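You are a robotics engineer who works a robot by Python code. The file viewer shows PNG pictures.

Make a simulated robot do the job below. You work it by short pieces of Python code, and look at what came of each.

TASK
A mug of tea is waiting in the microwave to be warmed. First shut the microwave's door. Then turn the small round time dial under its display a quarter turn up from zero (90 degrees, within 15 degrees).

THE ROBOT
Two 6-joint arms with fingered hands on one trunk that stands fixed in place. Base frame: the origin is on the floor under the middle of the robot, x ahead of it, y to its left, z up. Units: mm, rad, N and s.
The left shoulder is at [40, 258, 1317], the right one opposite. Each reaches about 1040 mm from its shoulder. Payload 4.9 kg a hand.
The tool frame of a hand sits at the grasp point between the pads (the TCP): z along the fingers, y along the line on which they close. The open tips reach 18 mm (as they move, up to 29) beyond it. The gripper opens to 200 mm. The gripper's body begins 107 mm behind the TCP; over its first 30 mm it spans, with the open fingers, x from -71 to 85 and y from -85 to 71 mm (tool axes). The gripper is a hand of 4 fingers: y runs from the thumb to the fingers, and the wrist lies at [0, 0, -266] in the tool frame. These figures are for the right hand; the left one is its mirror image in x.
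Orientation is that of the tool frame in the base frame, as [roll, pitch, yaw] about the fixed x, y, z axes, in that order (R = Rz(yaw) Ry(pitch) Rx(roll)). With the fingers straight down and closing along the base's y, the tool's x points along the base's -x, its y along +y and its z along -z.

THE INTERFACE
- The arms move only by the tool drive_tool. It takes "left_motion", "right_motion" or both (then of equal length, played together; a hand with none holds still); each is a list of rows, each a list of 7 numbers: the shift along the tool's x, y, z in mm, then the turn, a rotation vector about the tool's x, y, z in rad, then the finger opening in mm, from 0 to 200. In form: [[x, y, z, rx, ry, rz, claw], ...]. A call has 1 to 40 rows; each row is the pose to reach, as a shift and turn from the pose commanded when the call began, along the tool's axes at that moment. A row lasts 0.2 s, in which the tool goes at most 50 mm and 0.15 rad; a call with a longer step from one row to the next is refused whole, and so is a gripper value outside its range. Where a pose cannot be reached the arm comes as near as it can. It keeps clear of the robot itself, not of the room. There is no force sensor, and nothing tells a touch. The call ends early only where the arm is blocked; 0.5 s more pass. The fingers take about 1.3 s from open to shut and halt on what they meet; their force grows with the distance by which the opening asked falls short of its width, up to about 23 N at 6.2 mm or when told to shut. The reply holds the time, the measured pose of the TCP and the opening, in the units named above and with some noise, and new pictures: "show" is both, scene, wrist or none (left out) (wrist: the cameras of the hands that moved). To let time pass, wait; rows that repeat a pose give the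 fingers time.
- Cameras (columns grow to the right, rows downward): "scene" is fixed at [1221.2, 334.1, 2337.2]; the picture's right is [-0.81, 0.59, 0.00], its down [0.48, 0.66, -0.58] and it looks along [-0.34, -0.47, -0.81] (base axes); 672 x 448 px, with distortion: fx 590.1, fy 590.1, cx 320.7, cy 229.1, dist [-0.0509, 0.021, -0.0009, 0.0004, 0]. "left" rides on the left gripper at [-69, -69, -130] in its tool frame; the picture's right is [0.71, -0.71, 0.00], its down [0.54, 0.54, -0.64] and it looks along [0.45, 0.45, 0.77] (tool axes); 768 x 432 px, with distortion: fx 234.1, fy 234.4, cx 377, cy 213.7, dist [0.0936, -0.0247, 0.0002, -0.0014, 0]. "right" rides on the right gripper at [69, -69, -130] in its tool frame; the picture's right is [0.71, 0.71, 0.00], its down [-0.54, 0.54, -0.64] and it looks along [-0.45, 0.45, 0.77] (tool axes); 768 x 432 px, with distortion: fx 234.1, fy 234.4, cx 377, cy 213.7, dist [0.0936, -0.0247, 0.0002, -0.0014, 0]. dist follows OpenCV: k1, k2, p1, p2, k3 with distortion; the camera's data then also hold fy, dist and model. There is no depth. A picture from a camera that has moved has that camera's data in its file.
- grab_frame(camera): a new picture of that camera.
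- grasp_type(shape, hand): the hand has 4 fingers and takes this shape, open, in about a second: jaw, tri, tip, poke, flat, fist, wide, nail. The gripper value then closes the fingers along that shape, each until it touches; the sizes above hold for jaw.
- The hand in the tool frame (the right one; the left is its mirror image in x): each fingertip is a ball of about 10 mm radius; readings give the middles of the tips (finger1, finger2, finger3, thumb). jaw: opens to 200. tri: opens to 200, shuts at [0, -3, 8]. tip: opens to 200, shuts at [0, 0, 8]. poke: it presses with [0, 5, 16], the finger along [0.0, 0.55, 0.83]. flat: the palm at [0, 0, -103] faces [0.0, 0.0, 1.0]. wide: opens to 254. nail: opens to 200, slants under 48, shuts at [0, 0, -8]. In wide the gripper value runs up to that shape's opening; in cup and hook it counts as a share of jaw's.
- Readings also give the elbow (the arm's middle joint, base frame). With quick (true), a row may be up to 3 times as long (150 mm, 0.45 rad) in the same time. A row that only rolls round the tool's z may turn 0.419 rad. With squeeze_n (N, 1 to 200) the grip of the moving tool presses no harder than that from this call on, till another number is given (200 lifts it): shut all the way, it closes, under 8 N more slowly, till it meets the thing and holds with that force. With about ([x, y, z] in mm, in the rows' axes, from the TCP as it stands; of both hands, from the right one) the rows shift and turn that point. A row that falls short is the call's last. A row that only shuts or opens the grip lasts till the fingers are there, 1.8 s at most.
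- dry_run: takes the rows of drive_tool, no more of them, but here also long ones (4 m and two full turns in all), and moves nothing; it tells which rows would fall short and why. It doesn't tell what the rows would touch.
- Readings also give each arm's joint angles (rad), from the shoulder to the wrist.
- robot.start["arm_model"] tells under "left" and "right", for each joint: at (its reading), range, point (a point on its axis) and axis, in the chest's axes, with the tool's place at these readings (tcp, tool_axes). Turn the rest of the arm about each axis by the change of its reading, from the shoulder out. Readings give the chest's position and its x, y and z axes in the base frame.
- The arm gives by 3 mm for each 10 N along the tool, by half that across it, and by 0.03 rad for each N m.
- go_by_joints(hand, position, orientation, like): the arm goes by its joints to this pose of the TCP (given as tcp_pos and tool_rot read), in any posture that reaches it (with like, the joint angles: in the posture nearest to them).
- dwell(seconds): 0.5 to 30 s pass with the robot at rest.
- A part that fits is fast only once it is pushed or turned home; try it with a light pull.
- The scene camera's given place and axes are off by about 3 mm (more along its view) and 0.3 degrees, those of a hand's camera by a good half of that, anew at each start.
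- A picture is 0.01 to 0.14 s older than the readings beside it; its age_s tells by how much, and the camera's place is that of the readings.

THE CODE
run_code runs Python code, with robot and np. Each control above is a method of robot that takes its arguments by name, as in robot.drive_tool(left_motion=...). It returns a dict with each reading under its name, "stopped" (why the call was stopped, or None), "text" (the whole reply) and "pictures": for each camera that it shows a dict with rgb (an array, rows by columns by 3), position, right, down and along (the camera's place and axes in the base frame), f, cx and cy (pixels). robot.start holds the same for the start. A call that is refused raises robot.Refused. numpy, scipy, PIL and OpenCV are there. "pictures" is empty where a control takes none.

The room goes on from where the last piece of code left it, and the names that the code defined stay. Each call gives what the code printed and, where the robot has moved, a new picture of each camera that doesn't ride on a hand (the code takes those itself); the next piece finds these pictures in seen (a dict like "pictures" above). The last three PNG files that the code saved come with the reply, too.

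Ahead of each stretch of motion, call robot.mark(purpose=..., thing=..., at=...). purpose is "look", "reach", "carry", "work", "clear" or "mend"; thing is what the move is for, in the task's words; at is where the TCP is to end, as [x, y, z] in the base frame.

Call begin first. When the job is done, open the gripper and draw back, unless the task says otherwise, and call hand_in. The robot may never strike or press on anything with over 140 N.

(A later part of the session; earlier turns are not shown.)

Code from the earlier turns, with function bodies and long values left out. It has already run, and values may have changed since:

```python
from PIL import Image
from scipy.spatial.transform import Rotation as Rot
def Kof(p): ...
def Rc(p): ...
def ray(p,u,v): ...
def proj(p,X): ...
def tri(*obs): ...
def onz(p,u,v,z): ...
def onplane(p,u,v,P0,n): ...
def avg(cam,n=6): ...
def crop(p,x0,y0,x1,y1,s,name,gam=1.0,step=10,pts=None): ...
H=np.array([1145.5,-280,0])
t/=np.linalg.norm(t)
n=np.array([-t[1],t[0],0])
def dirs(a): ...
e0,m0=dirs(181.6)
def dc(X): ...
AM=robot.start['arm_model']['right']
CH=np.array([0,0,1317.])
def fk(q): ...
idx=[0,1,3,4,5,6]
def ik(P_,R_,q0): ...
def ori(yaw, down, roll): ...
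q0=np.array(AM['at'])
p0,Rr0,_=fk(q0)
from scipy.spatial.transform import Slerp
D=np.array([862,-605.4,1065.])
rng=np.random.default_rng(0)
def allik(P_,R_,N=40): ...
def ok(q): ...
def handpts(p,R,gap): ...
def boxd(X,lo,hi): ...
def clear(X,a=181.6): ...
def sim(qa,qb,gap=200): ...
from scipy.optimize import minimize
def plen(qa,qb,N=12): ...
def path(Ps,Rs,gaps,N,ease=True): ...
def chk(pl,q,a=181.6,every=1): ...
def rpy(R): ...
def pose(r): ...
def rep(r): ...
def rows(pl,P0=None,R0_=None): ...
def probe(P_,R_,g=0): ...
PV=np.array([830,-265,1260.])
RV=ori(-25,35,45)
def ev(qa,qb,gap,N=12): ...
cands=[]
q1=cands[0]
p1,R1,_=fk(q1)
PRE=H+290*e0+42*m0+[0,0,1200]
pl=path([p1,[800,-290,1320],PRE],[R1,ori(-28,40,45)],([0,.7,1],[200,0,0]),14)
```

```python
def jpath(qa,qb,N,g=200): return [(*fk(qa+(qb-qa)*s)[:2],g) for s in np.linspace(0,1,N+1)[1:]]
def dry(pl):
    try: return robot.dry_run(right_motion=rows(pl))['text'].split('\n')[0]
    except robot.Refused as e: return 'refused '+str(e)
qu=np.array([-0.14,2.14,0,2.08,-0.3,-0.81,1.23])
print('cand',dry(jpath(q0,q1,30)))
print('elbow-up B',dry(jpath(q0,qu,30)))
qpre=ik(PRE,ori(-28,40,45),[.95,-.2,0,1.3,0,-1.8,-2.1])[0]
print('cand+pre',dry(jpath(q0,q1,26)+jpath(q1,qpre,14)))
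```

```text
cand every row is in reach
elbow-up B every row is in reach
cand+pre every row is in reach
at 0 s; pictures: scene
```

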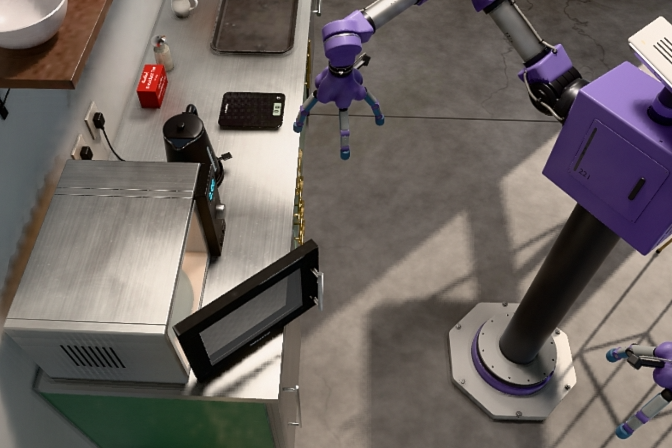

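```python
PRE=H+290*e0+42*m0+[0,0,1182]
RPRE=ori(-28,40,55)
qpre=ik(PRE,RPRE,qpre)[0];print(qpre,PRE)
def bez(C,s):
    return (1-s)**3*C[0]+3*s*(1-s)**2*C[1]+3*s*s*(1-s)*C[2]+s**3*C[3]
def mk(x):
    a=np.zeros(7);b=np.zeros(7);a[idx]=x[:6];b[idx]=x[6:];return [q0,a,b,qpre]
def gap_s(s): return float(np.interp(s,[0,.35,1],[200,0,0]))
def evb(C,N=20):
    L=A=pen=J=0;pp,RR,_=fk(C[0]);qq=C[0]
    for s in np.linspace(0,1,N+1)[1:]:
        q=bez(C,s);p,R,pts=fk(q);L+=np.linalg.norm(p-pp);A+=Rot.from_matrix(RR.T@R).magnitude();J+=np.sum((q-qq)**2)*N;pp,RR,qq=p,R,q
        X=handpts(p,R,gap_s(s));Xd=np.c_[(X-H)@e0,(X-H)@m0,X[:,2]];Xm=np.c_[-(X-H)@t,(X-H)@n,X[:,2]]
        cl=min(boxd(Xd,[0,-28,920],[373,0,1193]).min(),boxd(Xd,[340,0,960],[358,47,1150]).min(),boxd(Xm,[0,-400,910],[490,0,1193]).min())
        need=np.interp(s,[0,.7,.9,1],[110,90,50,25])
        pen+=max(0,need-cl)**2/10+20000*max(0,-0.235-q[1])**2*10+2000*max(0,q[3]-2.15)**2
    return L,A,pen,J
def cost(x):
    L,A,pen,J=evb(mk(x));return L+200*A+pen+8*J
x0=np.r_[(q0+(q1-q0)*.7)[idx],(q1+(qpre-q1)*.3)[idx]]
s=minimize(cost,x0,method='BFGS',options=dict(maxiter=60))
C=mk(s.x);print(evb(mk(x0)),evb(C));print(np.array(C))
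def sample(C,N):
    ss=np.linspace(0,1,401);F=[fk(bez(C,u)) for u in ss];Q=[bez(C,u) for u in ss]
    d=[max(np.linalg.norm(F[i+1][0]-F[i][0])/45,Rot.from_matrix(F[i][1].T@F[i+1][1]).magnitude()/.14,np.abs(Q[i+1]-Q[i]).max()/.2) for i in range(400)]
    cum=np.r_[0,np.cumsum(d)];print('rows needed',cum[-1])
    w=np.ones(N);w[0]=w[-1]=.45;w[1]=w[-2]=.8
    u=np.interp(np.cumsum(w)/w.sum()*cum[-1],cum,ss)
    return [(*fk(bez(C,v))[:2],gap_s(v)) for v in u],[bez(C,v) for v in u]
pl,qs=sample(C,32)
for (P_,R_,g),q in zip(pl,qs): print(P_.round(),R_[:,2],q,round(g),{k:int(v) for k,v in clear(handpts(P_,R_,g)).items() if k in('door','handle','mw')})
print(dry(pl))
```

```text
[ 0.92 -0.22  0.    1.34 -0.03 -1.79 -1.99] [ 854.44 -246.11 1182.  ]
(np.float64(988.7509272725913), 4.779694005109321, np.float64(361.06779229218427), np.float64(38.15236662043694)) (np.float64(634.5377596752637), 2.9336032245202217, np.float64(15.575910320169646), np.float64(47.28011155329313))
[[-0.15  2.21  0.    1.61 -1.45  1.67  1.61]
 [-0.6   1.85  0.    1.06 -0.68 -0.07  0.52]
 [-0.43  1.89  0.    2.77  1.55 -0.5  -1.24]
 [ 0.92 -0.22  0.    1.34 -0.03 -1.79 -1.99]]
rows needed 27.09165143998176
[ 513. -577. 1208.] [ 0.04  0.01 -1.  ] [-0.17  2.19  0.    1.6  -1.42  1.62  1.58] 194 {'door': 267, 'handle': 301, 'mw': 238}
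[ 533. -584. 1198.] [ 0.1   0.03 -0.99] [-0.19  2.18  0.    1.57 -1.38  1.52  1.51] 184 {'door': 263, 'handle': 297, 'mw': 220}
[ 557. -590. 1187.] [ 0.18  0.06 -0.98] [-0.22  2.15  0.    1.54 -1.31  1.4   1.43] 170 {'door': 260, 'handle': 293, 'mw': 201}
[ 580. -594. 1176.] [ 0.26  0.09 -0.96] [-0.25  2.13  0.    1.52 -1.24  1.29  1.35] 156 {'door': 257, 'handle': 290, 'mw': 185}
[ 601. -595. 1166.] [ 0.34  0.13 -0.93] [-0.27  2.11  0.    1.51 -1.17  1.17  1.26] 141 {'door': 254, 'handle': 286, 'mw': 174}
[ 621. -594. 1158.] [ 0.41  0.16 -0.9 ] [-0.29  2.08  0.    1.5  -1.09  1.06  1.16] 126 {'door': 251, 'handle': 283, 'mw': 166}
[ 639. -591. 1151.] [ 0.49  0.19 -0.85] [-0.32  2.06  0.    1.5  -1.    0.94  1.05] 110 {'door': 247, 'handle': 279, 'mw': 161}
[ 657. -587. 1146.] [ 0.56  0.22 -0.8 ] [-0.34  2.03  0.    1.5  -0.9   0.82  0.94] 93 {'door': 243, 'handle': 275, 'mw': 159}
[ 673. -581. 1142.] [ 0.64  0.24 -0.73] [-0.35  2.    0.    1.52 -0.79  0.69  0.82] 75 {'door': 239, 'handle': 271, 'mw': 158}
[ 687. -575. 1140.] [ 0.71  0.26 -0.66] [-0.37  1.97  0.    1.54 -0.67  0.57  0.68] 56 {'door': 236, 'handle': 268, 'mw': 150}
[ 699. -569. 1140.] [ 0.77  0.26 -0.58] [-0.37  1.93  0.    1.57 -0.54  0.43  0.53] 34 {'door': 235, 'handle': 267, 'mw': 148}
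[ 708. -564. 1140.] [ 0.83  0.24 -0.5 ] [-0.37  1.89  0.    1.61 -0.39  0.29  0.36] 10 {'door': 238, 'handle': 269, 'mw': 152}
[ 713. -561. 1140.] [ 0.88  0.2  -0.42] [-0.37  1.84  0.    1.66 -0.24  0.14  0.18] 0 {'door': 238, 'handle': 269, 'mw': 153}
[ 714. -560. 1139.] [ 0.92  0.15 -0.37] [-0.35  1.78  0.    1.71 -0.09  0.01  0.  ] 0 {'door': 236, 'handle': 267, 'mw': 153}
[ 712. -560. 1138.] [ 0.94  0.09 -0.33] [-0.32  1.71  0.    1.77  0.04 -0.12 -0.17] 0 {'door': 233, 'handle': 265, 'mw': 155}
[ 708. -559. 1136.] [ 0.95  0.03 -0.3 ] [-0.28  1.64  0.    1.82  0.17 -0.25 -0.35] 0 {'door': 232, 'handle': 264, 'mw': 157}
[ 704. -559. 1135.] [ 0.96 -0.03 -0.29] [-0.24  1.55  0.    1.86  0.28 -0.38 -0.53] 0 {'door': 231, 'handle': 263, 'mw': 161}
[ 702. -558. 1135.] [ 0.95 -0.09 -0.28] [-0.17  1.45  0.    1.89  0.37 -0.51 -0.71] 0 {'door': 229, 'handle': 261, 'mw': 164}
[ 701. -557. 1137.] [ 0.95 -0.14 -0.28] [-0.1   1.33  0.    1.92  0.45 -0.64 -0.88] 0 {'door': 227, 'handle': 259, 'mw': 165}
[ 705. -556. 1140.] [ 0.94 -0.19 -0.28] [-0.01  1.19  0.    1.93  0.5  -0.78 -1.06] 0 {'door': 223, 'handle': 255, 'mw': 162}
[ 716. -555. 1143.] [ 0.92 -0.25 -0.29] [ 0.1   1.03  0.    1.92  0.52 -0.92 -1.24] 0 {'door': 217, 'handle': 248, 'mw': 155}
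[ 732. -551. 1144.] [ 0.9  -0.3  -0.31] [ 0.22  0.85  0.    1.88  0.51 -1.07 -1.4 ] 0 {'door': 198, 'handle': 236, 'mw': 144}
[ 754. -539. 1141.] [ 0.88 -0.34 -0.34] [ 0.34  0.67  0.    1.82  0.47 -1.2  -1.54] 0 {'door': 170, 'handle': 211, 'mw': 135}
[ 779. -514. 1137.] [ 0.84 -0.36 -0.39] [ 0.45  0.5   0.    1.75  0.4  -1.33 -1.66] 0 {'door': 131, 'handle': 174, 'mw': 130}
[ 802. -481. 1134.] [ 0.81 -0.37 -0.45] [ 0.55  0.35  0.    1.68  0.33 -1.43 -1.74] 0 {'door': 90, 'handle': 136, 'mw': 133}
[ 819. -445. 1135.] [ 0.79 -0.37 -0.5 ] [ 0.63  0.23  0.    1.62  0.27 -1.5  -1.8 ] 0 {'door': 53, 'handle': 98, 'mw': 141}
[ 833. -408. 1138.] [ 0.76 -0.36 -0.54] [ 0.7   0.13  0.    1.56  0.21 -1.57 -1.85] 0 {'door': 25, 'handle': 63, 'mw': 153}
[ 843. -370. 1145.] [ 0.74 -0.36 -0.57] [ 0.76  0.04  0.    1.51  0.15 -1.63 -1.89] 0 {'door': 6, 'handle': 38, 'mw': 169}
[ 850. -331. 1154.] [ 0.72 -0.36 -0.6 ] [ 0.81 -0.05  0.    1.45  0.09 -1.68 -1.93] 0 {'door': 0, 'handle': 4, 'mw': 187}
[ 854. -293. 1165.] [ 0.7  -0.36 -0.62] [ 0.86 -0.13  0.    1.4   0.04 -1.73 -1.96] 0 {'door': 0, 'handle': 16, 'mw': 207}
[ 855. -263. 1176.] [ 0.68 -0.36 -0.64] [ 0.9  -0.19  0.    1.36 -0.01 -1.77 -1.98] 0 {'door': 9, 'handle': 31, 'mw': 225}
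[ 854. -246. 1182.] [ 0.68 -0.36 -0.64] [ 0.92 -0.22  0.    1.34 -0.03 -1.79 -1.99] 0 {'door': 27, 'handle': 46, 'mw': 236}
every row is in reach
at 0 s; pictures: scene
```

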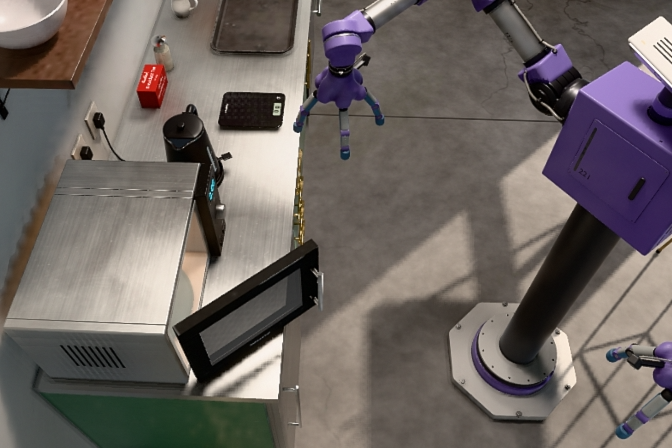

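```python
from math import comb
AX=[np.array(a)/max(np.linalg.norm(a),1e-9) for a in AM['axis']];PT=[np.array(a) for a in AM['point']]
def fkv(Q):
    M=len(Q);R=np.tile(np.eye(3),(M,1,1));p=np.zeros((M,3))
    for i in idx:
        a=AX[i];K=np.array([[0,-a[2],a[1]],[a[2],0,-a[0]],[-a[1],a[0],0]]);th=(Q[:,i]-AM['at'][i])[:,None,None]
        Ri=np.eye(3)+np.sin(th)*K+(1-np.cos(th))*(K@K)
        p=p+np.einsum('mij,mj->mi',R,PT[i]-Ri@PT[i]);R=R@Ri
    return R@np.array(AM['tcp'])+p+CH,R@np.array(AM['tool_axes']).T
NB=6
def basis(ss): return np.array([[comb(NB,k)*s**k*(1-s)**(NB-k) for k in range(NB+1)] for s in ss])
def bez(C,s): return (basis([s])@np.array(C))[0]
def mk(x):
    C=np.zeros((NB+1,7));C[0]=q0;C[-1]=qpre;C[1:-1][:,idx]=x.reshape(NB-1,6);return C
SS=np.linspace(0,1,70);BB=basis(SS)
def gap_s(s): return float(np.interp(s,[0,.35,1],[200,0,0]))
HP=np.array([handpts(np.zeros(3),np.eye(3),gap_s(s)) for s in SS])
def evb(C):
    Q=BB@C;p,R=fkv(Q)
    dp=np.diff(p,axis=0);L=np.linalg.norm(dp,axis=1).sum()
    A=np.arccos(np.clip((np.einsum('mij,mij->m',R[1:],R[:-1])-1)/2,-1,1-1e-12)).sum()
    J=(np.diff(Q,axis=0)**2).sum()*69;acc=(np.diff(dp,axis=0)**2).sum()
    X=p[:,None]+np.einsum('mij,mkj->mki',R,HP)
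    rr=(X-H)@e0;oo=(X-H)@m0
    need=np.interp(oo,[-260,-110,-20,5,27,28],[1150,1245,1245,1232,1165,900])
    pen=(np.maximum(0,need-X[:,:,2]).max(1)**2).sum()/5
    pen+=(np.maximum(0,-0.235-Q[:,1])**2).sum()*2e5+(np.maximum(0,Q[:,3]-2.15)**2).sum()*5000
    Xm=np.stack([-(X-H)@t,(X-H)@n,X[:,:,2]],-1)
    pen+=(np.maximum(0,120-boxd(Xm,[0,-400,910],[490,0,1193]).min(1))**2).sum()/10
    return L,A,pen,J,acc
def cost(x):
    L,A,pen,J,acc=evb(mk(x));return L+200*A+pen+8*J+2*acc
Qi=np.array([q0+(cands[0]-q0)*min(1,s/.6)+(qpre-cands[0])*max(0,(s-.6)/.4) for s in SS])
x0=np.linalg.lstsq(BB,Qi,rcond=None)[0][1:-1][:,idx].ravel()
s=minimize(cost,x0,method='BFGS',options=dict(maxiter=300))
C=mk(s.x);print(np.array(evb(mk(x0))),np.array(evb(C)))
pl,qs=sample(C,34)
for (P_,R_,g),q in zip(pl,qs): print(P_.round(),R_[:,2],q,round(g),{k:int(v) for k,v in clear(handpts(P_,R_,g)).items() if k in('door','handle','mw')})
print(dry(pl))
```

```text
[ 951.23    4.59 9244.47   41.67  183.3 ] [551.85   3.07   1.99  50.34  31.85]
rows needed 28.778600310338263
[ 509. -568. 1215.] [ 0.03  0.01 -1.  ] [-0.14  2.2   0.    1.62 -1.43  1.63  1.59] 196 {'door': 265, 'handle': 300, 'mw': 243}
[ 522. -562. 1217.] [ 0.09  0.02 -1.  ] [-0.13  2.2   0.    1.63 -1.39  1.56  1.55] 188 {'door': 258, 'handle': 293, 'mw': 234}
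[ 540. -553. 1220.] [ 0.17  0.05 -0.98] [-0.12  2.19  0.    1.64 -1.35  1.46  1.49] 178 {'door': 248, 'handle': 285, 'mw': 226}
[ 560. -545. 1222.] [ 0.25  0.08 -0.97] [-0.11  2.17  0.    1.65 -1.29  1.36  1.44] 167 {'door': 238, 'handle': 276, 'mw': 221}
[ 579. -536. 1225.] [ 0.33  0.12 -0.94] [-0.11  2.16  0.    1.66 -1.23  1.26  1.38] 156 {'door': 227, 'handle': 267, 'mw': 220}
[ 599. -527. 1228.] [ 0.4   0.16 -0.9 ] [-0.11  2.14  0.    1.66 -1.17  1.16  1.31] 144 {'door': 216, 'handle': 257, 'mw': 221}
[ 618. -517. 1231.] [ 0.48  0.21 -0.85] [-0.12  2.12  0.    1.66 -1.09  1.05  1.23] 132 {'door': 205, 'handle': 247, 'mw': 224}
[ 636. -508. 1235.] [ 0.54  0.25 -0.8 ] [-0.13  2.1   0.    1.67 -1.01  0.94  1.15] 119 {'door': 193, 'handle': 236, 'mw': 212}
[ 653. -498. 1238.] [ 0.61  0.3  -0.74] [-0.14  2.08  0.    1.67 -0.92  0.83  1.05] 105 {'door': 182, 'handle': 226, 'mw': 203}
[ 669. -488. 1241.] [ 0.67  0.33 -0.67] [-0.15  2.05  0.    1.69 -0.82  0.71  0.93] 89 {'door': 170, 'handle': 217, 'mw': 200}
[ 683. -479. 1244.] [ 0.72  0.36 -0.59] [-0.16  2.02  0.    1.7  -0.7   0.59  0.8 ] 73 {'door': 160, 'handle': 207, 'mw': 201}
[ 695. -470. 1246.] [ 0.78  0.38 -0.5 ] [-0.17  1.99  0.    1.73 -0.57  0.47  0.64] 55 {'door': 152, 'handle': 200, 'mw': 206}
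[ 703. -463. 1248.] [ 0.82  0.39 -0.42] [-0.18  1.95  0.    1.76 -0.43  0.35  0.47] 36 {'door': 146, 'handle': 195, 'mw': 212}
[ 709. -457. 1250.] [ 0.86  0.37 -0.34] [-0.18  1.91  0.    1.8  -0.29  0.23  0.29] 17 {'door': 144, 'handle': 194, 'mw': 220}
[ 712. -454. 1251.] [ 0.9   0.35 -0.28] [-0.18  1.86  0.    1.84 -0.15  0.13  0.11] 0 {'door': 146, 'handle': 196, 'mw': 228}
[ 712. -452. 1252.] [ 0.92  0.31 -0.23] [-0.16  1.8   0.    1.88 -0.02  0.02 -0.06] 0 {'door': 145, 'handle': 195, 'mw': 229}
[ 711. -452. 1253.] [ 0.95  0.27 -0.18] [-0.14  1.73  0.    1.92  0.11 -0.09 -0.24] 0 {'door': 145, 'handle': 195, 'mw': 230}
[ 709. -451. 1253.] [ 0.96  0.22 -0.15] [-0.1   1.65  0.    1.96  0.24 -0.2  -0.42] 0 {'door': 146, 'handle': 196, 'mw': 232}
[ 707. -450. 1254.] [ 0.98  0.17 -0.13] [-0.06  1.55  0.    2.    0.37 -0.31 -0.59] 0 {'door': 146, 'handle': 197, 'mw': 235}
[ 705. -447. 1256.] [ 0.99  0.12 -0.12] [ 0.    1.43  0.    2.03  0.49 -0.44 -0.77] 0 {'door': 145, 'handle': 196, 'mw': 239}
[ 706. -441. 1259.] [ 0.99  0.09 -0.11] [ 0.08  1.28  0.    2.06  0.59 -0.59 -0.95] 0 {'door': 141, 'handle': 192, 'mw': 243}
[ 710. -429. 1263.] [ 0.99  0.06 -0.11] [ 0.17  1.1   0.    2.08  0.68 -0.75 -1.12] 0 {'door': 132, 'handle': 185, 'mw': 248}
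[ 719. -414. 1268.] [ 0.99  0.04 -0.12] [ 0.27  0.93  0.    2.08  0.72 -0.9  -1.25] 0 {'door': 120, 'handle': 175, 'mw': 251}
[ 732. -396. 1274.] [ 0.99  0.03 -0.14] [ 0.36  0.75  0.    2.06  0.74 -1.05 -1.37] 0 {'door': 106, 'handle': 163, 'mw': 254}
[ 748. -375. 1277.] [ 0.99  0.02 -0.16] [ 0.45  0.57  0.    2.03  0.72 -1.2  -1.48] 0 {'door': 93, 'handle': 151, 'mw': 256}
[ 766. -352. 1278.] [ 0.98 -0.   -0.21] [ 0.54  0.4   0.    1.99  0.67 -1.35 -1.58] 0 {'door': 82, 'handle': 137, 'mw': 256}
[ 787. -325. 1274.] [ 0.96 -0.03 -0.28] [ 0.62  0.22  0.    1.92  0.58 -1.49 -1.68] 0 {'door': 71, 'handle': 123, 'mw': 255}
[ 803. -304. 1264.] [ 0.93 -0.07 -0.36] [ 0.69  0.09  0.    1.84  0.48 -1.6  -1.76] 0 {'door': 60, 'handle': 109, 'mw': 252}
[ 816. -287. 1251.] [ 0.89 -0.12 -0.44] [ 0.75 -0.01  0.    1.76  0.38 -1.67 -1.83] 0 {'door': 48, 'handle': 97, 'mw': 249}
[ 826. -274. 1237.] [ 0.85 -0.17 -0.5 ] [ 0.79 -0.08  0.    1.68  0.28 -1.72 -1.88] 0 {'door': 34, 'handle': 84, 'mw': 245}
[ 835. -264. 1221.] [ 0.8  -0.22 -0.56] [ 0.83 -0.14  0.    1.59  0.18 -1.76 -1.92] 0 {'door': 24, 'handle': 72, 'mw': 242}
[ 844. -255. 1205.] [ 0.75 -0.28 -0.6 ] [ 0.87 -0.18  0.    1.49  0.09 -1.78 -1.96] 0 {'door': 23, 'handle': 60, 'mw': 239}
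[ 850. -249. 1191.] [ 0.7  -0.33 -0.63] [ 0.9  -0.21  0.    1.4   0.01 -1.79 -1.98] 0 {'door': 27, 'handle': 51, 'mw': 237}
[ 854. -246. 1182.] [ 0.68 -0.36 -0.64] [ 0.92 -0.22  0.    1.34 -0.03 -1.79 -1.99] 0 {'door': 27, 'handle': 46, 'mw': 236}
every row is in reach
at 0 s; pictures: scene
```

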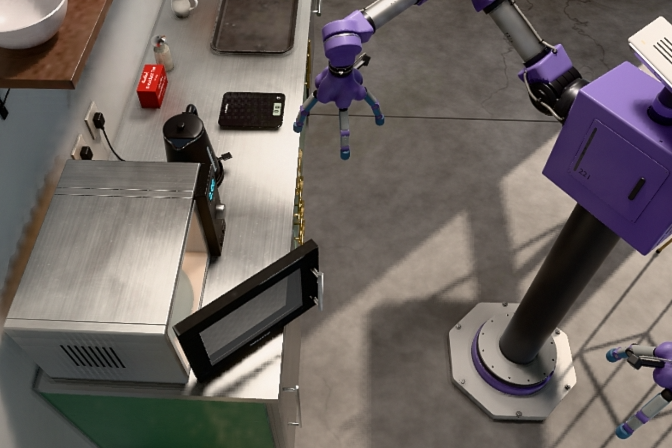

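```python
def sample(C,N,s0=0,s1=1):
    ss=np.linspace(s0,s1,401);Q=basis(ss)@C;p,R=fkv(Q)
    A=np.arccos(np.clip((np.einsum('mij,mij->m',R[1:],R[:-1])-1)/2,-1,1))
    d=np.max([np.linalg.norm(np.diff(p,axis=0),axis=1)/45,A/.14,np.abs(np.diff(Q,axis=0)).max(1)/.2],0)
    cum=np.r_[0,np.cumsum(d)]
    w=np.ones(N);w[0]=w[-1]=.5;w[1]=w[-2]=.85
    u=np.interp(np.cumsum(w)/w.sum()*cum[-1],cum,ss)
    return [(*fk(bez(C,v))[:2],gap_s(v)) for v in u],[bez(C,v) for v in u]
pp,_=fkv(BB@C);s1=float(np.interp(-302,pp[:,1],SS));print(s1)
seg1,qs1=sample(C,26,0,s1)
rw=np.array(rows(seg1,p0,Rr0));print(np.linalg.norm(np.diff(np.r_[np.zeros((1,3)),rw[:,:3]],axis=0),axis=1).max())
Rs=Rot.from_rotvec(np.r_[np.zeros((1,3)),rw[:,3:6]]);print((Rs[:-1].inv()*Rs[1:]).magnitude().max(),np.linalg.norm(np.diff(rw[:,3:6],axis=0),axis=1).max())
rest=[(PRE,RPRE,0)]
for a,yaw,dn in [(185,-28,40),(200,-32,34),(216,-36,28),(232,-38,22)]:
    e,m=dirs(a);rest.append((H+290*e+20*m+[0,0,1170],ori(yaw,dn,50),0))
rest+=[(D+80*n+[0,0,20],ori(-38,5,45),70),(D,ori(-38,0,45),70),(D,ori(-38,0,135),70)]
for k in range(8):
    Pn=p0+(rng.normal(0,1.5,3) if k else 0);Rn=Rr0@Rot.from_rotvec(rng.normal(0,.004,3)*(k>0)).as_matrix()
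    print(robot.dry_run(right_motion=rows(seg1+rest,Pn,Rn))['text'].split('\n')[0])
```

```text
0.8683232193643458
31.349890703764938
0.1894450329429535 0.18969894573082016
every row is in reach
right hand would fall short: row 23, 24, 25, 26, 27, 28, 29, 30, 31, 32, 33, 34 (row 23: joint 2 at its end (1 is at the shoulder); short by 18.0 mm and 0.035 rad; another posture of the arm reaches the last pose)
right hand would fall short: row 14, 15, 16, 23, 24, 25, 26, 27, 28, 29, 30, 31, 32, 33, 34 (row 14: the arm can't take that pose from this posture; short by 1.0 mm and 0.052 rad; another posture of the arm reaches the last pose)
right hand would fall short: row 14, 15, 16, 17, 18, 19, 20, 21, 22, 23, 24, 25, 26, 27, 28, 29, 30, 31, 32, 33, 34 (row 14: the arm can't take that pose from this posture; short by 1.0 mm and 0.07 rad; another posture of the arm reaches the last pose)
right hand would fall short: row 23, 24, 25, 26, 27, 28, 29, 30, 31, 32, 33, 34 (row 23: joint 2 at its end (1 is at the shoulder); short by 16.0 mm and 0.035 rad; another posture of the arm reaches the last pose)
right hand would fall short: row 23, 24, 25, 26, 27, 28, 29, 30, 31, 32, 33, 34 (row 23: joint 2 at its end (1 is at the shoulder); short by 16.0 mm and 0.035 rad; another posture of the arm reaches the last pose)
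right hand would fall short: row 14, 15, 16, 17, 18, 19, 20, 21, 22, 23, 24, 25, 26, 27, 28, 29, 30, 31, 32, 33, 34 (row 14: the arm can't take that pose from this posture; short by 1.0 mm and 0.052 rad; another posture of the arm reaches the last pose)
right hand would fall short: row 23, 24, 25, 26, 27, 28, 29, 30, 31, 32, 33, 34 (row 23: joint 2 at its end (1 is at the shoulder); short by 17.0 mm and 0.035 rad; another posture of the arm reaches the last pose)
at 0 s; pictures: scene
```

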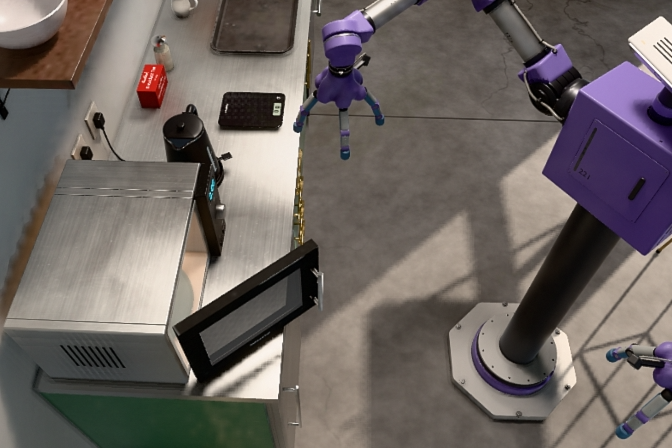

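```python
qpreB=qpre.copy();CB=C.copy()
qpre=ik(PRE,RPRE,[.92,-.22,0,1.34,2.0,1.79,0])[0];print(qpre,ok(qpre))
def cost(x):
    C=mk(x);L,A,pen,J,acc=evb(C);Q=BB@C
    return L+200*A+pen+8*J+2*acc+(np.maximum(0,.35-Q[:,5])**2).sum()*2e4
Qi=BB@CB;w=np.clip((SS-.4)/.3,0,1);Qi[:,5]=np.maximum(np.abs(Qi[:,5]),.35);Qi[:,4]+=w*(qpre[4]-qpreB[4]);Qi[:,6]+=w*(qpre[6]-qpreB[6])
best=None
for sg in (1,):
    x0=np.linalg.lstsq(BB,Qi,rcond=None)[0][1:-1][:,idx].ravel()
    s=minimize(cost,x0,method='BFGS',options=dict(maxiter=400))
CA=mk(s.x);print(np.array(evb(CA)))
pl,qs=sample(CA,38)
for (P_,R_,g),q in zip(pl,qs): print(P_.round(),R_[:,2],q,round(g),{k:int(v) for k,v in clear(handpts(P_,R_,g)).items() if k in('door','handle','mw')})
```

```text
[ 0.92 -0.22  0.    1.34  2.    1.79  0.03] True
[586.54   5.    12.8   52.52  34.33]
[ 505. -570. 1216.] [ 0.02  0.05 -1.  ] [-0.15  2.19  0.    1.58 -1.4   1.67  1.61] 197 {'door': 265, 'handle': 301, 'mw': 248}
[ 512. -566. 1220.] [ 0.05  0.15 -0.99] [-0.15  2.16  0.    1.54 -1.33  1.67  1.62] 191 {'door': 259, 'handle': 298, 'mw': 247}
[ 520. -561. 1224.] [ 0.09  0.26 -0.96] [-0.15  2.13  0.    1.49 -1.24  1.67  1.62] 184 {'door': 255, 'handle': 296, 'mw': 246}
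[ 529. -556. 1229.] [ 0.13  0.36 -0.92] [-0.16  2.09  0.    1.45 -1.15  1.66  1.63] 177 {'door': 253, 'handle': 297, 'mw': 244}
[ 538. -550. 1234.] [ 0.18  0.46 -0.87] [-0.16  2.05  0.    1.41 -1.05  1.65  1.64] 169 {'door': 253, 'handle': 299, 'mw': 241}
[ 547. -545. 1239.] [ 0.23  0.55 -0.8 ] [-0.16  2.01  0.    1.38 -0.96  1.64  1.65] 161 {'door': 255, 'handle': 302, 'mw': 239}
[ 557. -540. 1244.] [ 0.29  0.64 -0.72] [-0.17  1.97  0.    1.36 -0.86  1.62  1.66] 153 {'door': 258, 'handle': 307, 'mw': 237}
[ 566. -535. 1250.] [ 0.34  0.71 -0.62] [-0.18  1.93  0.    1.34 -0.75  1.6   1.67] 144 {'door': 262, 'handle': 311, 'mw': 236}
[ 575. -531. 1255.] [ 0.38  0.77 -0.52] [-0.19  1.89  0.    1.33 -0.64  1.57  1.68] 134 {'door': 265, 'handle': 315, 'mw': 235}
[ 585. -526. 1261.] [ 0.43  0.81 -0.4 ] [-0.21  1.85  0.    1.32 -0.52  1.53  1.69] 124 {'door': 268, 'handle': 319, 'mw': 236}
[ 594. -522. 1267.] [ 0.48  0.83 -0.28] [-0.22  1.81  0.    1.33 -0.4   1.49  1.7 ] 113 {'door': 269, 'handle': 310, 'mw': 237}
[ 603. -517. 1274.] [ 0.52  0.84 -0.15] [-0.23  1.77  0.    1.35 -0.27  1.44  1.7 ] 101 {'door': 258, 'handle': 300, 'mw': 240}
[ 611. -512. 1281.] [ 0.56  0.83 -0.03] [-0.25  1.73  0.    1.38 -0.13  1.39  1.71] 89 {'door': 248, 'handle': 292, 'mw': 240}
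[ 620. -508. 1289.] [0.59 0.8  0.09] [-0.26  1.7   0.    1.42  0.02  1.33  1.71] 75 {'door': 240, 'handle': 285, 'mw': 241}
[ 628. -503. 1297.] [0.63 0.75 0.21] [-0.28  1.67  0.    1.47  0.18  1.27  1.7 ] 61 {'door': 233, 'handle': 281, 'mw': 244}
[ 636. -500. 1306.] [0.67 0.68 0.31] [-0.29  1.64  0.    1.53  0.35  1.2   1.69] 46 {'door': 230, 'handle': 280, 'mw': 248}
[ 644. -496. 1314.] [0.7  0.59 0.4 ] [-0.29  1.61  0.    1.6   0.53  1.13  1.66] 30 {'door': 230, 'handle': 281, 'mw': 254}
[ 650. -494. 1320.] [0.74 0.5  0.46] [-0.29  1.58  0.    1.67  0.71  1.06  1.62] 14 {'door': 232, 'handle': 285, 'mw': 260}
[ 656. -492. 1325.] [0.77 0.4  0.5 ] [-0.28  1.56  0.    1.74  0.89  1.    1.57] 0 {'door': 236, 'handle': 285, 'mw': 262}
[ 660. -490. 1328.] [0.8  0.3  0.52] [-0.27  1.52  0.    1.81  1.07  0.94  1.5 ] 0 {'door': 231, 'handle': 278, 'mw': 262}
[ 663. -489. 1331.] [0.82 0.21 0.53] [-0.25  1.48  0.    1.87  1.26  0.89  1.42] 0 {'door': 225, 'handle': 273, 'mw': 263}
[ 665. -489. 1332.] [0.85 0.12 0.52] [-0.21  1.44  0.    1.93  1.44  0.85  1.33] 0 {'door': 219, 'handle': 268, 'mw': 264}
[ 666. -488. 1333.] [0.87 0.03 0.5 ] [-0.17  1.38  0.    1.99  1.62  0.82  1.22] 0 {'door': 215, 'handle': 265, 'mw': 267}
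[ 667. -487. 1334.] [ 0.88 -0.05  0.47] [-0.12  1.31  0.    2.03  1.8   0.79  1.09] 0 {'door': 212, 'handle': 262, 'mw': 271}
[ 668. -486. 1336.] [ 0.89 -0.12  0.44] [-0.06  1.21  0.    2.07  1.98  0.78  0.94] 0 {'door': 209, 'handle': 259, 'mw': 274}
[ 671. -484. 1338.] [ 0.89 -0.19  0.41] [0.01 1.09 0.   2.11 2.16 0.78 0.77] 0 {'door': 205, 'handle': 254, 'mw': 274}
[ 676. -479. 1339.] [ 0.9  -0.25  0.37] [0.1  0.94 0.   2.12 2.31 0.8  0.58] 0 {'door': 199, 'handle': 247, 'mw': 273}
[ 686. -469. 1339.] [ 0.9  -0.29  0.32] [0.18 0.77 0.   2.13 2.42 0.84 0.4 ] 0 {'door': 189, 'handle': 238, 'mw': 271}
[ 700. -454. 1338.] [ 0.91 -0.33  0.27] [0.27 0.59 0.   2.11 2.49 0.89 0.23] 0 {'door': 174, 'handle': 226, 'mw': 269}
[ 719. -433. 1334.] [ 0.91 -0.35  0.21] [0.36 0.41 0.   2.09 2.51 0.96 0.08] 0 {'door': 157, 'handle': 212, 'mw': 266}
[ 740. -406. 1327.] [ 0.92 -0.37  0.13] [ 0.44  0.23  0.    2.04  2.47  1.05 -0.04] 0 {'door': 138, 'handle': 194, 'mw': 263}
[ 762. -374. 1315.] [ 0.92 -0.38  0.02] [ 0.52  0.06  0.    1.98  2.38  1.15 -0.12] 0 {'door': 105, 'handle': 161, 'mw': 259}
[ 783. -343. 1299.] [ 0.91 -0.39 -0.1 ] [ 0.59 -0.07  0.    1.91  2.27  1.26 -0.15] 0 {'door': 77, 'handle': 131, 'mw': 256}
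[ 802. -314. 1277.] [ 0.89 -0.4  -0.22] [ 0.66 -0.16  0.    1.81  2.16  1.37 -0.14] 0 {'door': 56, 'handle': 106, 'mw': 252}
[ 820. -288. 1251.] [ 0.84 -0.4  -0.35] [ 0.73 -0.22  0.    1.69  2.06  1.5  -0.1 ] 0 {'door': 45, 'handle': 83, 'mw': 246}
[ 837. -266. 1221.] [ 0.78 -0.4  -0.48] [ 0.81 -0.24  0.    1.54  2.    1.63 -0.04] 0 {'door': 24, 'handle': 61, 'mw': 240}
[ 849. -252. 1195.] [ 0.72 -0.38 -0.59] [ 0.88 -0.23  0.    1.41  1.99  1.73  0.01] 0 {'door': 24, 'handle': 49, 'mw': 236}
[ 854. -246. 1182.] [ 0.68 -0.36 -0.64] [ 0.92 -0.22  0.    1.34  2.    1.79  0.03] 0 {'door': 27, 'handle': 46, 'mw': 236}
at 0 s; pictures: none, as the robot has not moved
```

```python
qpreA=qpre.copy();qpre=qpreB.copy()
def cost(x):
    C=mk(x);L,A,pen,J,acc=evb(C);Q=BB@C
    dist=np.hypot((Q[:,1]-np.pi/2)/.45,Q[:,5]/.5)
    return L+200*A+pen+8*J+2*acc+(np.maximum(0,1-dist)**2).sum()*3e3
x0=CB[1:-1][:,idx].copy();x0[1:4,1]+=.5;x0[1:4,4]-=.5
s=minimize(cost,x0.ravel(),method='BFGS',options=dict(maxiter=400))
C=mk(s.x);print(np.array(evb(C)))
pl,qs=sample(C,36)
for (P_,R_,g),q in zip(pl,qs): print(P_.round(),R_[:,2],q,round(g),{k:int(v) for k,v in clear(handpts(P_,R_,g)).items() if k in('door','handle','mw')})
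def bump(pl,qs,b): return [(P_+np.array([0,-b*np.exp(-((q[1]-np.pi/2)/.2)**2),0]),R_,g) for (P_,R_,g),q in zip(pl,qs)]
def robust(pl,K=6,sp=1.0,sr=.003):
    o=[]
    for k in range(K):
        Pn=p0+(rng.normal(0,sp,3) if k else 0);Rn=Rr0@Rot.from_rotvec(rng.normal(0,sr,3)*(k>0)).as_matrix()
        s=robot.dry_run(right_motion=rows(pl,Pn,Rn))['text'].split('\n')[0]
        o.append('ok' if s.startswith('every') else s[s.find('(row'):s.find('rad;')]+(' ENDOK' if 'posture of' not in s and 'no clear' not in s else ''))
    return o
import time
for b in (0,2,4):
    t0=time.time();print(b,robust(bump(pl,qs,b)),time.time()-t0)
```

```text
[597.44   2.8    1.25  54.22  41.92]
[ 509. -568. 1215.] [ 0.04  0.01 -1.  ] [-0.14  2.2   0.    1.62 -1.43  1.63  1.59] 196 {'door': 265, 'handle': 299, 'mw': 243}
[ 523. -561. 1217.] [ 0.1   0.02 -0.99] [-0.13  2.19  0.    1.64 -1.4   1.55  1.55] 189 {'door': 257, 'handle': 292, 'mw': 233}
[ 540. -554. 1220.] [ 0.18  0.04 -0.98] [-0.11  2.18  0.    1.65 -1.36  1.46  1.51] 181 {'door': 247, 'handle': 284, 'mw': 225}
[ 559. -545. 1222.] [ 0.25  0.06 -0.97] [-0.11  2.17  0.    1.66 -1.32  1.36  1.46] 172 {'door': 237, 'handle': 275, 'mw': 220}
[ 578. -537. 1224.] [ 0.33  0.1  -0.94] [-0.1   2.16  0.    1.67 -1.27  1.26  1.4 ] 162 {'door': 226, 'handle': 264, 'mw': 218}
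[ 599. -527. 1226.] [ 0.41  0.13 -0.9 ] [-0.11  2.15  0.    1.68 -1.21  1.14  1.34] 151 {'door': 213, 'handle': 253, 'mw': 219}
[ 620. -517. 1229.] [ 0.48  0.17 -0.86] [-0.12  2.14  0.    1.69 -1.14  1.02  1.27] 139 {'door': 200, 'handle': 241, 'mw': 221}
[ 642. -506. 1232.] [ 0.56  0.21 -0.8 ] [-0.13  2.13  0.    1.69 -1.05  0.88  1.19] 126 {'door': 185, 'handle': 228, 'mw': 205}
[ 664. -493. 1236.] [ 0.64  0.25 -0.73] [-0.16  2.12  0.    1.71 -0.94  0.73  1.08] 110 {'door': 169, 'handle': 213, 'mw': 194}
[ 683. -481. 1240.] [ 0.7   0.28 -0.65] [-0.18  2.11  0.    1.72 -0.81  0.58  0.96] 92 {'door': 153, 'handle': 200, 'mw': 192}
[ 700. -468. 1244.] [ 0.76  0.3  -0.57] [-0.21  2.11  0.    1.74 -0.67  0.42  0.82] 73 {'door': 140, 'handle': 188, 'mw': 195}
[ 711. -458. 1247.] [ 0.81  0.3  -0.5 ] [-0.23  2.1   0.    1.77 -0.51  0.28  0.66] 54 {'door': 131, 'handle': 181, 'mw': 202}
[ 718. -450. 1249.] [ 0.85  0.29 -0.43] [-0.24  2.09  0.    1.81 -0.36  0.16  0.51] 35 {'door': 128, 'handle': 178, 'mw': 210}
[ 721. -444. 1251.] [ 0.88  0.27 -0.38] [-0.25  2.08  0.    1.85 -0.21  0.04  0.36] 17 {'door': 128, 'handle': 179, 'mw': 219}
[ 720. -441. 1252.] [ 0.91  0.24 -0.35] [-0.24  2.05  0.    1.89 -0.06 -0.06  0.2 ] 0 {'door': 132, 'handle': 183, 'mw': 229}
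[ 717. -440. 1252.] [ 0.93  0.2  -0.32] [-0.22  2.02  0.    1.94  0.08 -0.15  0.05] 0 {'door': 132, 'handle': 183, 'mw': 232}
[ 712. -440. 1252.] [ 0.94  0.17 -0.29] [-0.2   1.97  0.    1.98  0.21 -0.24 -0.11] 0 {'door': 134, 'handle': 185, 'mw': 236}
[ 705. -440. 1252.] [ 0.95  0.14 -0.28] [-0.16  1.9   0.    2.02  0.33 -0.33 -0.26] 0 {'door': 137, 'handle': 188, 'mw': 242}
[ 698. -439. 1253.] [ 0.96  0.11 -0.26] [-0.12  1.82  0.    2.06  0.45 -0.42 -0.41] 0 {'door': 141, 'handle': 191, 'mw': 247}
[ 691. -437. 1254.] [ 0.96  0.08 -0.25] [-0.06  1.71  0.    2.09  0.55 -0.51 -0.57] 0 {'door': 143, 'handle': 193, 'mw': 254}
[ 687. -433. 1256.] [ 0.97  0.07 -0.24] [ 0.    1.58  0.    2.12  0.65 -0.61 -0.72] 0 {'door': 143, 'handle': 193, 'mw': 261}
[ 685. -426. 1260.] [ 0.97  0.06 -0.22] [ 0.07  1.43  0.    2.14  0.72 -0.71 -0.87] 0 {'door': 140, 'handle': 191, 'mw': 267}
[ 687. -417. 1264.] [ 0.98  0.06 -0.2 ] [ 0.14  1.28  0.    2.15  0.76 -0.81 -1.  ] 0 {'door': 135, 'handle': 187, 'mw': 272}
[ 692. -407. 1269.] [ 0.98  0.06 -0.18] [ 0.21  1.12  0.    2.15  0.79 -0.91 -1.12] 0 {'door': 128, 'handle': 181, 'mw': 275}
[ 700. -396. 1273.] [ 0.98  0.06 -0.17] [ 0.27  0.97  0.    2.14  0.8  -1.01 -1.22] 0 {'door': 119, 'handle': 174, 'mw': 278}
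[ 711. -383. 1277.] [ 0.99  0.05 -0.16] [ 0.33  0.81  0.    2.13  0.79 -1.1  -1.32] 0 {'door': 109, 'handle': 165, 'mw': 279}
[ 723. -368. 1279.] [ 0.98  0.04 -0.17] [ 0.4   0.66  0.    2.11  0.76 -1.2  -1.41] 0 {'door': 98, 'handle': 155, 'mw': 278}
[ 738. -352. 1279.] [ 0.98  0.03 -0.19] [ 0.46  0.5   0.    2.08  0.72 -1.3  -1.5 ] 0 {'door': 87, 'handle': 144, 'mw': 277}
[ 755. -333. 1277.] [ 0.97  0.01 -0.22] [ 0.52  0.35  0.    2.03  0.66 -1.41 -1.59] 0 {'door': 77, 'handle': 131, 'mw': 275}
[ 773. -312. 1270.] [ 0.96 -0.02 -0.28] [ 0.59  0.2   0.    1.97  0.58 -1.52 -1.68] 0 {'door': 66, 'handle': 117, 'mw': 271}
[ 794. -288. 1257.] [ 0.92 -0.07 -0.38] [ 0.67  0.04  0.    1.87  0.46 -1.63 -1.77] 0 {'door': 53, 'handle': 101, 'mw': 266}
[ 813. -270. 1238.] [ 0.87 -0.13 -0.48] [ 0.75 -0.07  0.    1.75  0.32 -1.71 -1.85] 0 {'door': 37, 'handle': 83, 'mw': 258}
[ 827. -260. 1222.] [ 0.81 -0.2  -0.55] [ 0.8  -0.14  0.    1.64  0.21 -1.76 -1.91] 0 {'door': 27, 'handle': 69, 'mw': 251}
[ 839. -253. 1205.] [ 0.75 -0.27 -0.6 ] [ 0.86 -0.18  0.    1.52  0.1  -1.78 -1.95] 0 {'door': 25, 'handle': 60, 'mw': 244}
[ 849. -249. 1191.] [ 0.71 -0.33 -0.63] [ 0.9  -0.21  0.    1.41  0.02 -1.79 -1.98] 0 {'door': 27, 'handle': 51, 'mw': 239}
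[ 854. -246. 1182.] [ 0.68 -0.36 -0.64] [ 0.92 -0.22  0.    1.34 -0.03 -1.79 -1.99] 0 {'door': 27, 'handle': 46, 'mw': 236}
0 ['ok', 'ok', "(row 15: the arm can't take that pose from this posture; short by 3.0 mm and 0.052 ", 'ok', 'ok', '(row 28: joint 2 at its end (1 is at the shoulder); short by 12.0 mm and 0.017 '] 1.8163065910339355
2 ['ok', "(row 21: the arm can't take that pose from this posture; short by 3.0 mm and 0.017 ", 'ok', '(row 28: joint 2 at its end (1 is at the shoulder); short by 13.0 mm and 0.017 ', 'ok', 'ok'] 1.6796817779541016
4 ["(row 21: the arm can't take that pose from this posture; short by 3.0 mm and 0.017 ", "(row 21: the arm can't take that pose from this posture; short by 4.0 mm and 0.017 ", 'ok', '(row 28: joint 2 at its end (1 is at the shoulder); short by 12.0 mm and 0.017 ', 'ok', 'ok'] 1.7633872032165527
at 0 s; pictures: scene
```

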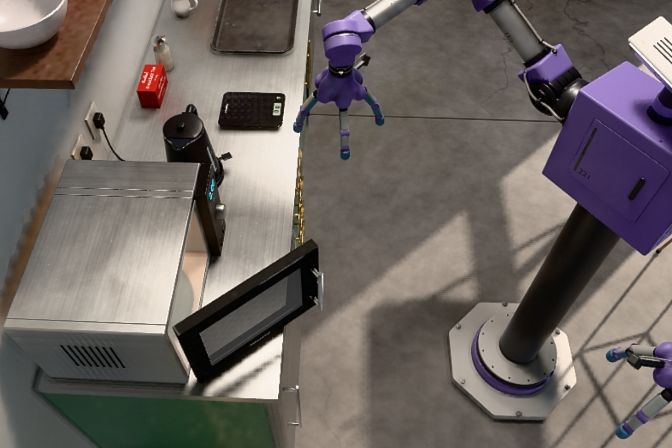

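```python
pp,_=fkv(BB@C);s1=float(SS[-1]);i=np.where(pp[:,1]>-305)[0][0];s1=float(np.interp(-305,pp[i-1:i+1,1],SS[i-1:i+1]))
def steps(rw):
    rw=np.r_[np.zeros((1,7)),np.array(rw)];Rs=Rot.from_rotvec(rw[:,3:6])
    return np.linalg.norm(np.diff(rw[:,:3],axis=0),axis=1).max(),(Rs[:-1].inv()*Rs[1:]).magnitude().max(),np.linalg.norm(np.diff(rw[:,3:6],axis=0),axis=1).max()
seg1,qs1=sample(C,29,0,s1);print(steps(rows(seg1,p0,Rr0)),seg1[-1][0],qs1[-1])
for b in (-3,-2,-1,0,1,2,3,4):
    print(b,[x[:9] for x in robust(bump(seg1,qs1,b)+rest,K=8,sp=.5,sr=.0015)])
```

```text
(np.float64(28.750102511339808), np.float64(0.15778613207700967), np.float64(0.15788305672328395)) [ 779.23 -304.97 1266.67] [ 0.62  0.15  0.    1.94  0.55 -1.55 -1.71]
-3 ['(row 26: ', '(row 26: ', '(row 26: ', '(row 26: ', '(row 26: ', '(row 26: ', '(row 26: ', '(row 26: ']
-2 ['(row 26: ', 'ok', '(row 26: ', '(row 26: ', '(row 26: ', '(row 26: ', '(row 26: ', '(row 26: ']
-1 ['(row 26: ', '(row 26: ', 'ok', '(row 26: ', '(row 26: ', '(row 26: ', '(row 26: ', 'ok']
0 ['(row 26: ', 'ok', '(row 26: ', 'ok', '(row 26: ', '(row 26: ', 'ok', '(row 26: ']
1 ['ok', 'ok', 'ok', '(row 26: ', 'ok', 'ok', '(row 26: ', 'ok']
2 ['ok', 'ok', 'ok', '(row 20: ', 'ok', 'ok', 'ok', 'ok']
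3 ['ok', 'ok', 'ok', '(row 20: ', 'ok', '(row 20: ', '(row 26: ', 'ok']
4 ['(row 20: ', '(row 20: ', 'ok', '(row 20: ', '(row 26: ', '(row 20: ', '(row 26: ', '(row 20: ']
at 0 s; pictures: scene
```

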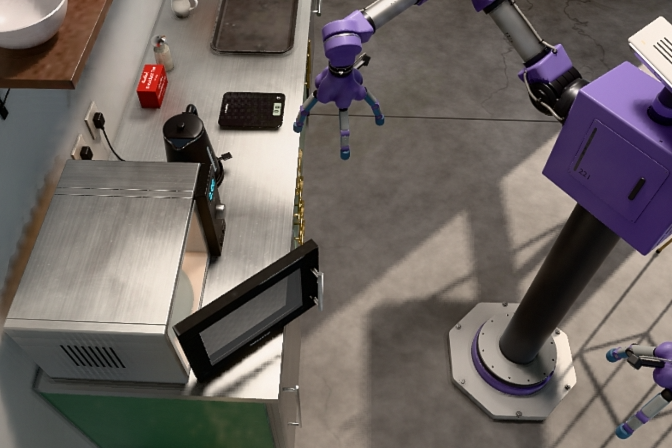

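```python
seg1,qs1=sample(C,32,0,s1);segb=bump(seg1,qs1,2.0);rw=rows(segb,p0,Rr0);print(steps(rw))
res=robust(segb+rest,K=8,sp=.5,sr=.0015);print([x[:9] for x in res])
if res[0]=='ok' and max(steps(rw)[1:])<.15:
    robot.mark(purpose='reach',thing="the microwave's door",at=[float(v) for v in seg1[-1][0].round()])
    r=robot.drive_tool(right_motion=rw,show='none');print(r['text'])
    cP,cR=seg1[-1][0].copy(),seg1[-1][1].copy();print(cP,rpy(cR))
    R1p=avg('right',4)
    Image.fromarray(R1p['rgb']).resize((1536,864),Image.LANCZOS).save('a.png')
```

```text
(np.float64(26.218435978645367), np.float64(0.14426175493528834), np.float64(0.1443852987934539))
['ok', 'ok', 'ok', 'ok', 'ok', 'ok', '(row 22: ', 'ok']
clock: 7.3
left_tcp_pos: [443.7, 405.0, 1200.6]
left_tool_rot: [3.14, 0.001, 3.141]
left_finger_gap: 199.9
left_shape: jaw
left_fingertips: [[-110.5, 0.3, 8.1], [-0.1, 110.6, 8.3], [110.1, 0.2, 7.8], [0.3, -109.7, 8.3]]
left_joint angles: [-0.024, 2.395, 0.0, 2.054, -1.223, 1.419, -1.63]
left_elbow: [78.3, 511.7, 1589.2]
right_tcp_pos: [738.2, -353.8, 1279.5]
right_tool_rot: [-1.925, 1.006, -1.8]
right_finger_gap: 0.1
right_shape: jaw
right_fingertips: [[9.1, 0.7, 10.0], [-0.6, 10.2, 10.2], [-8.7, -0.1, 8.7], [0.3, -9.8, 9.3]]
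right_joint angles: [-0.398, 2.58, 0.0, 2.066, -0.087, -0.763, 0.888]
right_elbow: [192.7, -458.2, 1596.6]
right joints allow a turn about the tool's z of: [0.0, 0.0]
chest position: [0.7, -0.5, 1314.9]
chest axes: [[1.0, 0.0, 0.0], [0.0, 1.0, 0.0], [0.0, 0.0, 1.0]]
stopped in row 32 (right hand): the arm was blocked; the commanded pose is now the measured one
[ 779.23 -304.97 1266.67] [-2.05  0.85 -1.98]
at 7 s; pictures: scene, a.png
```

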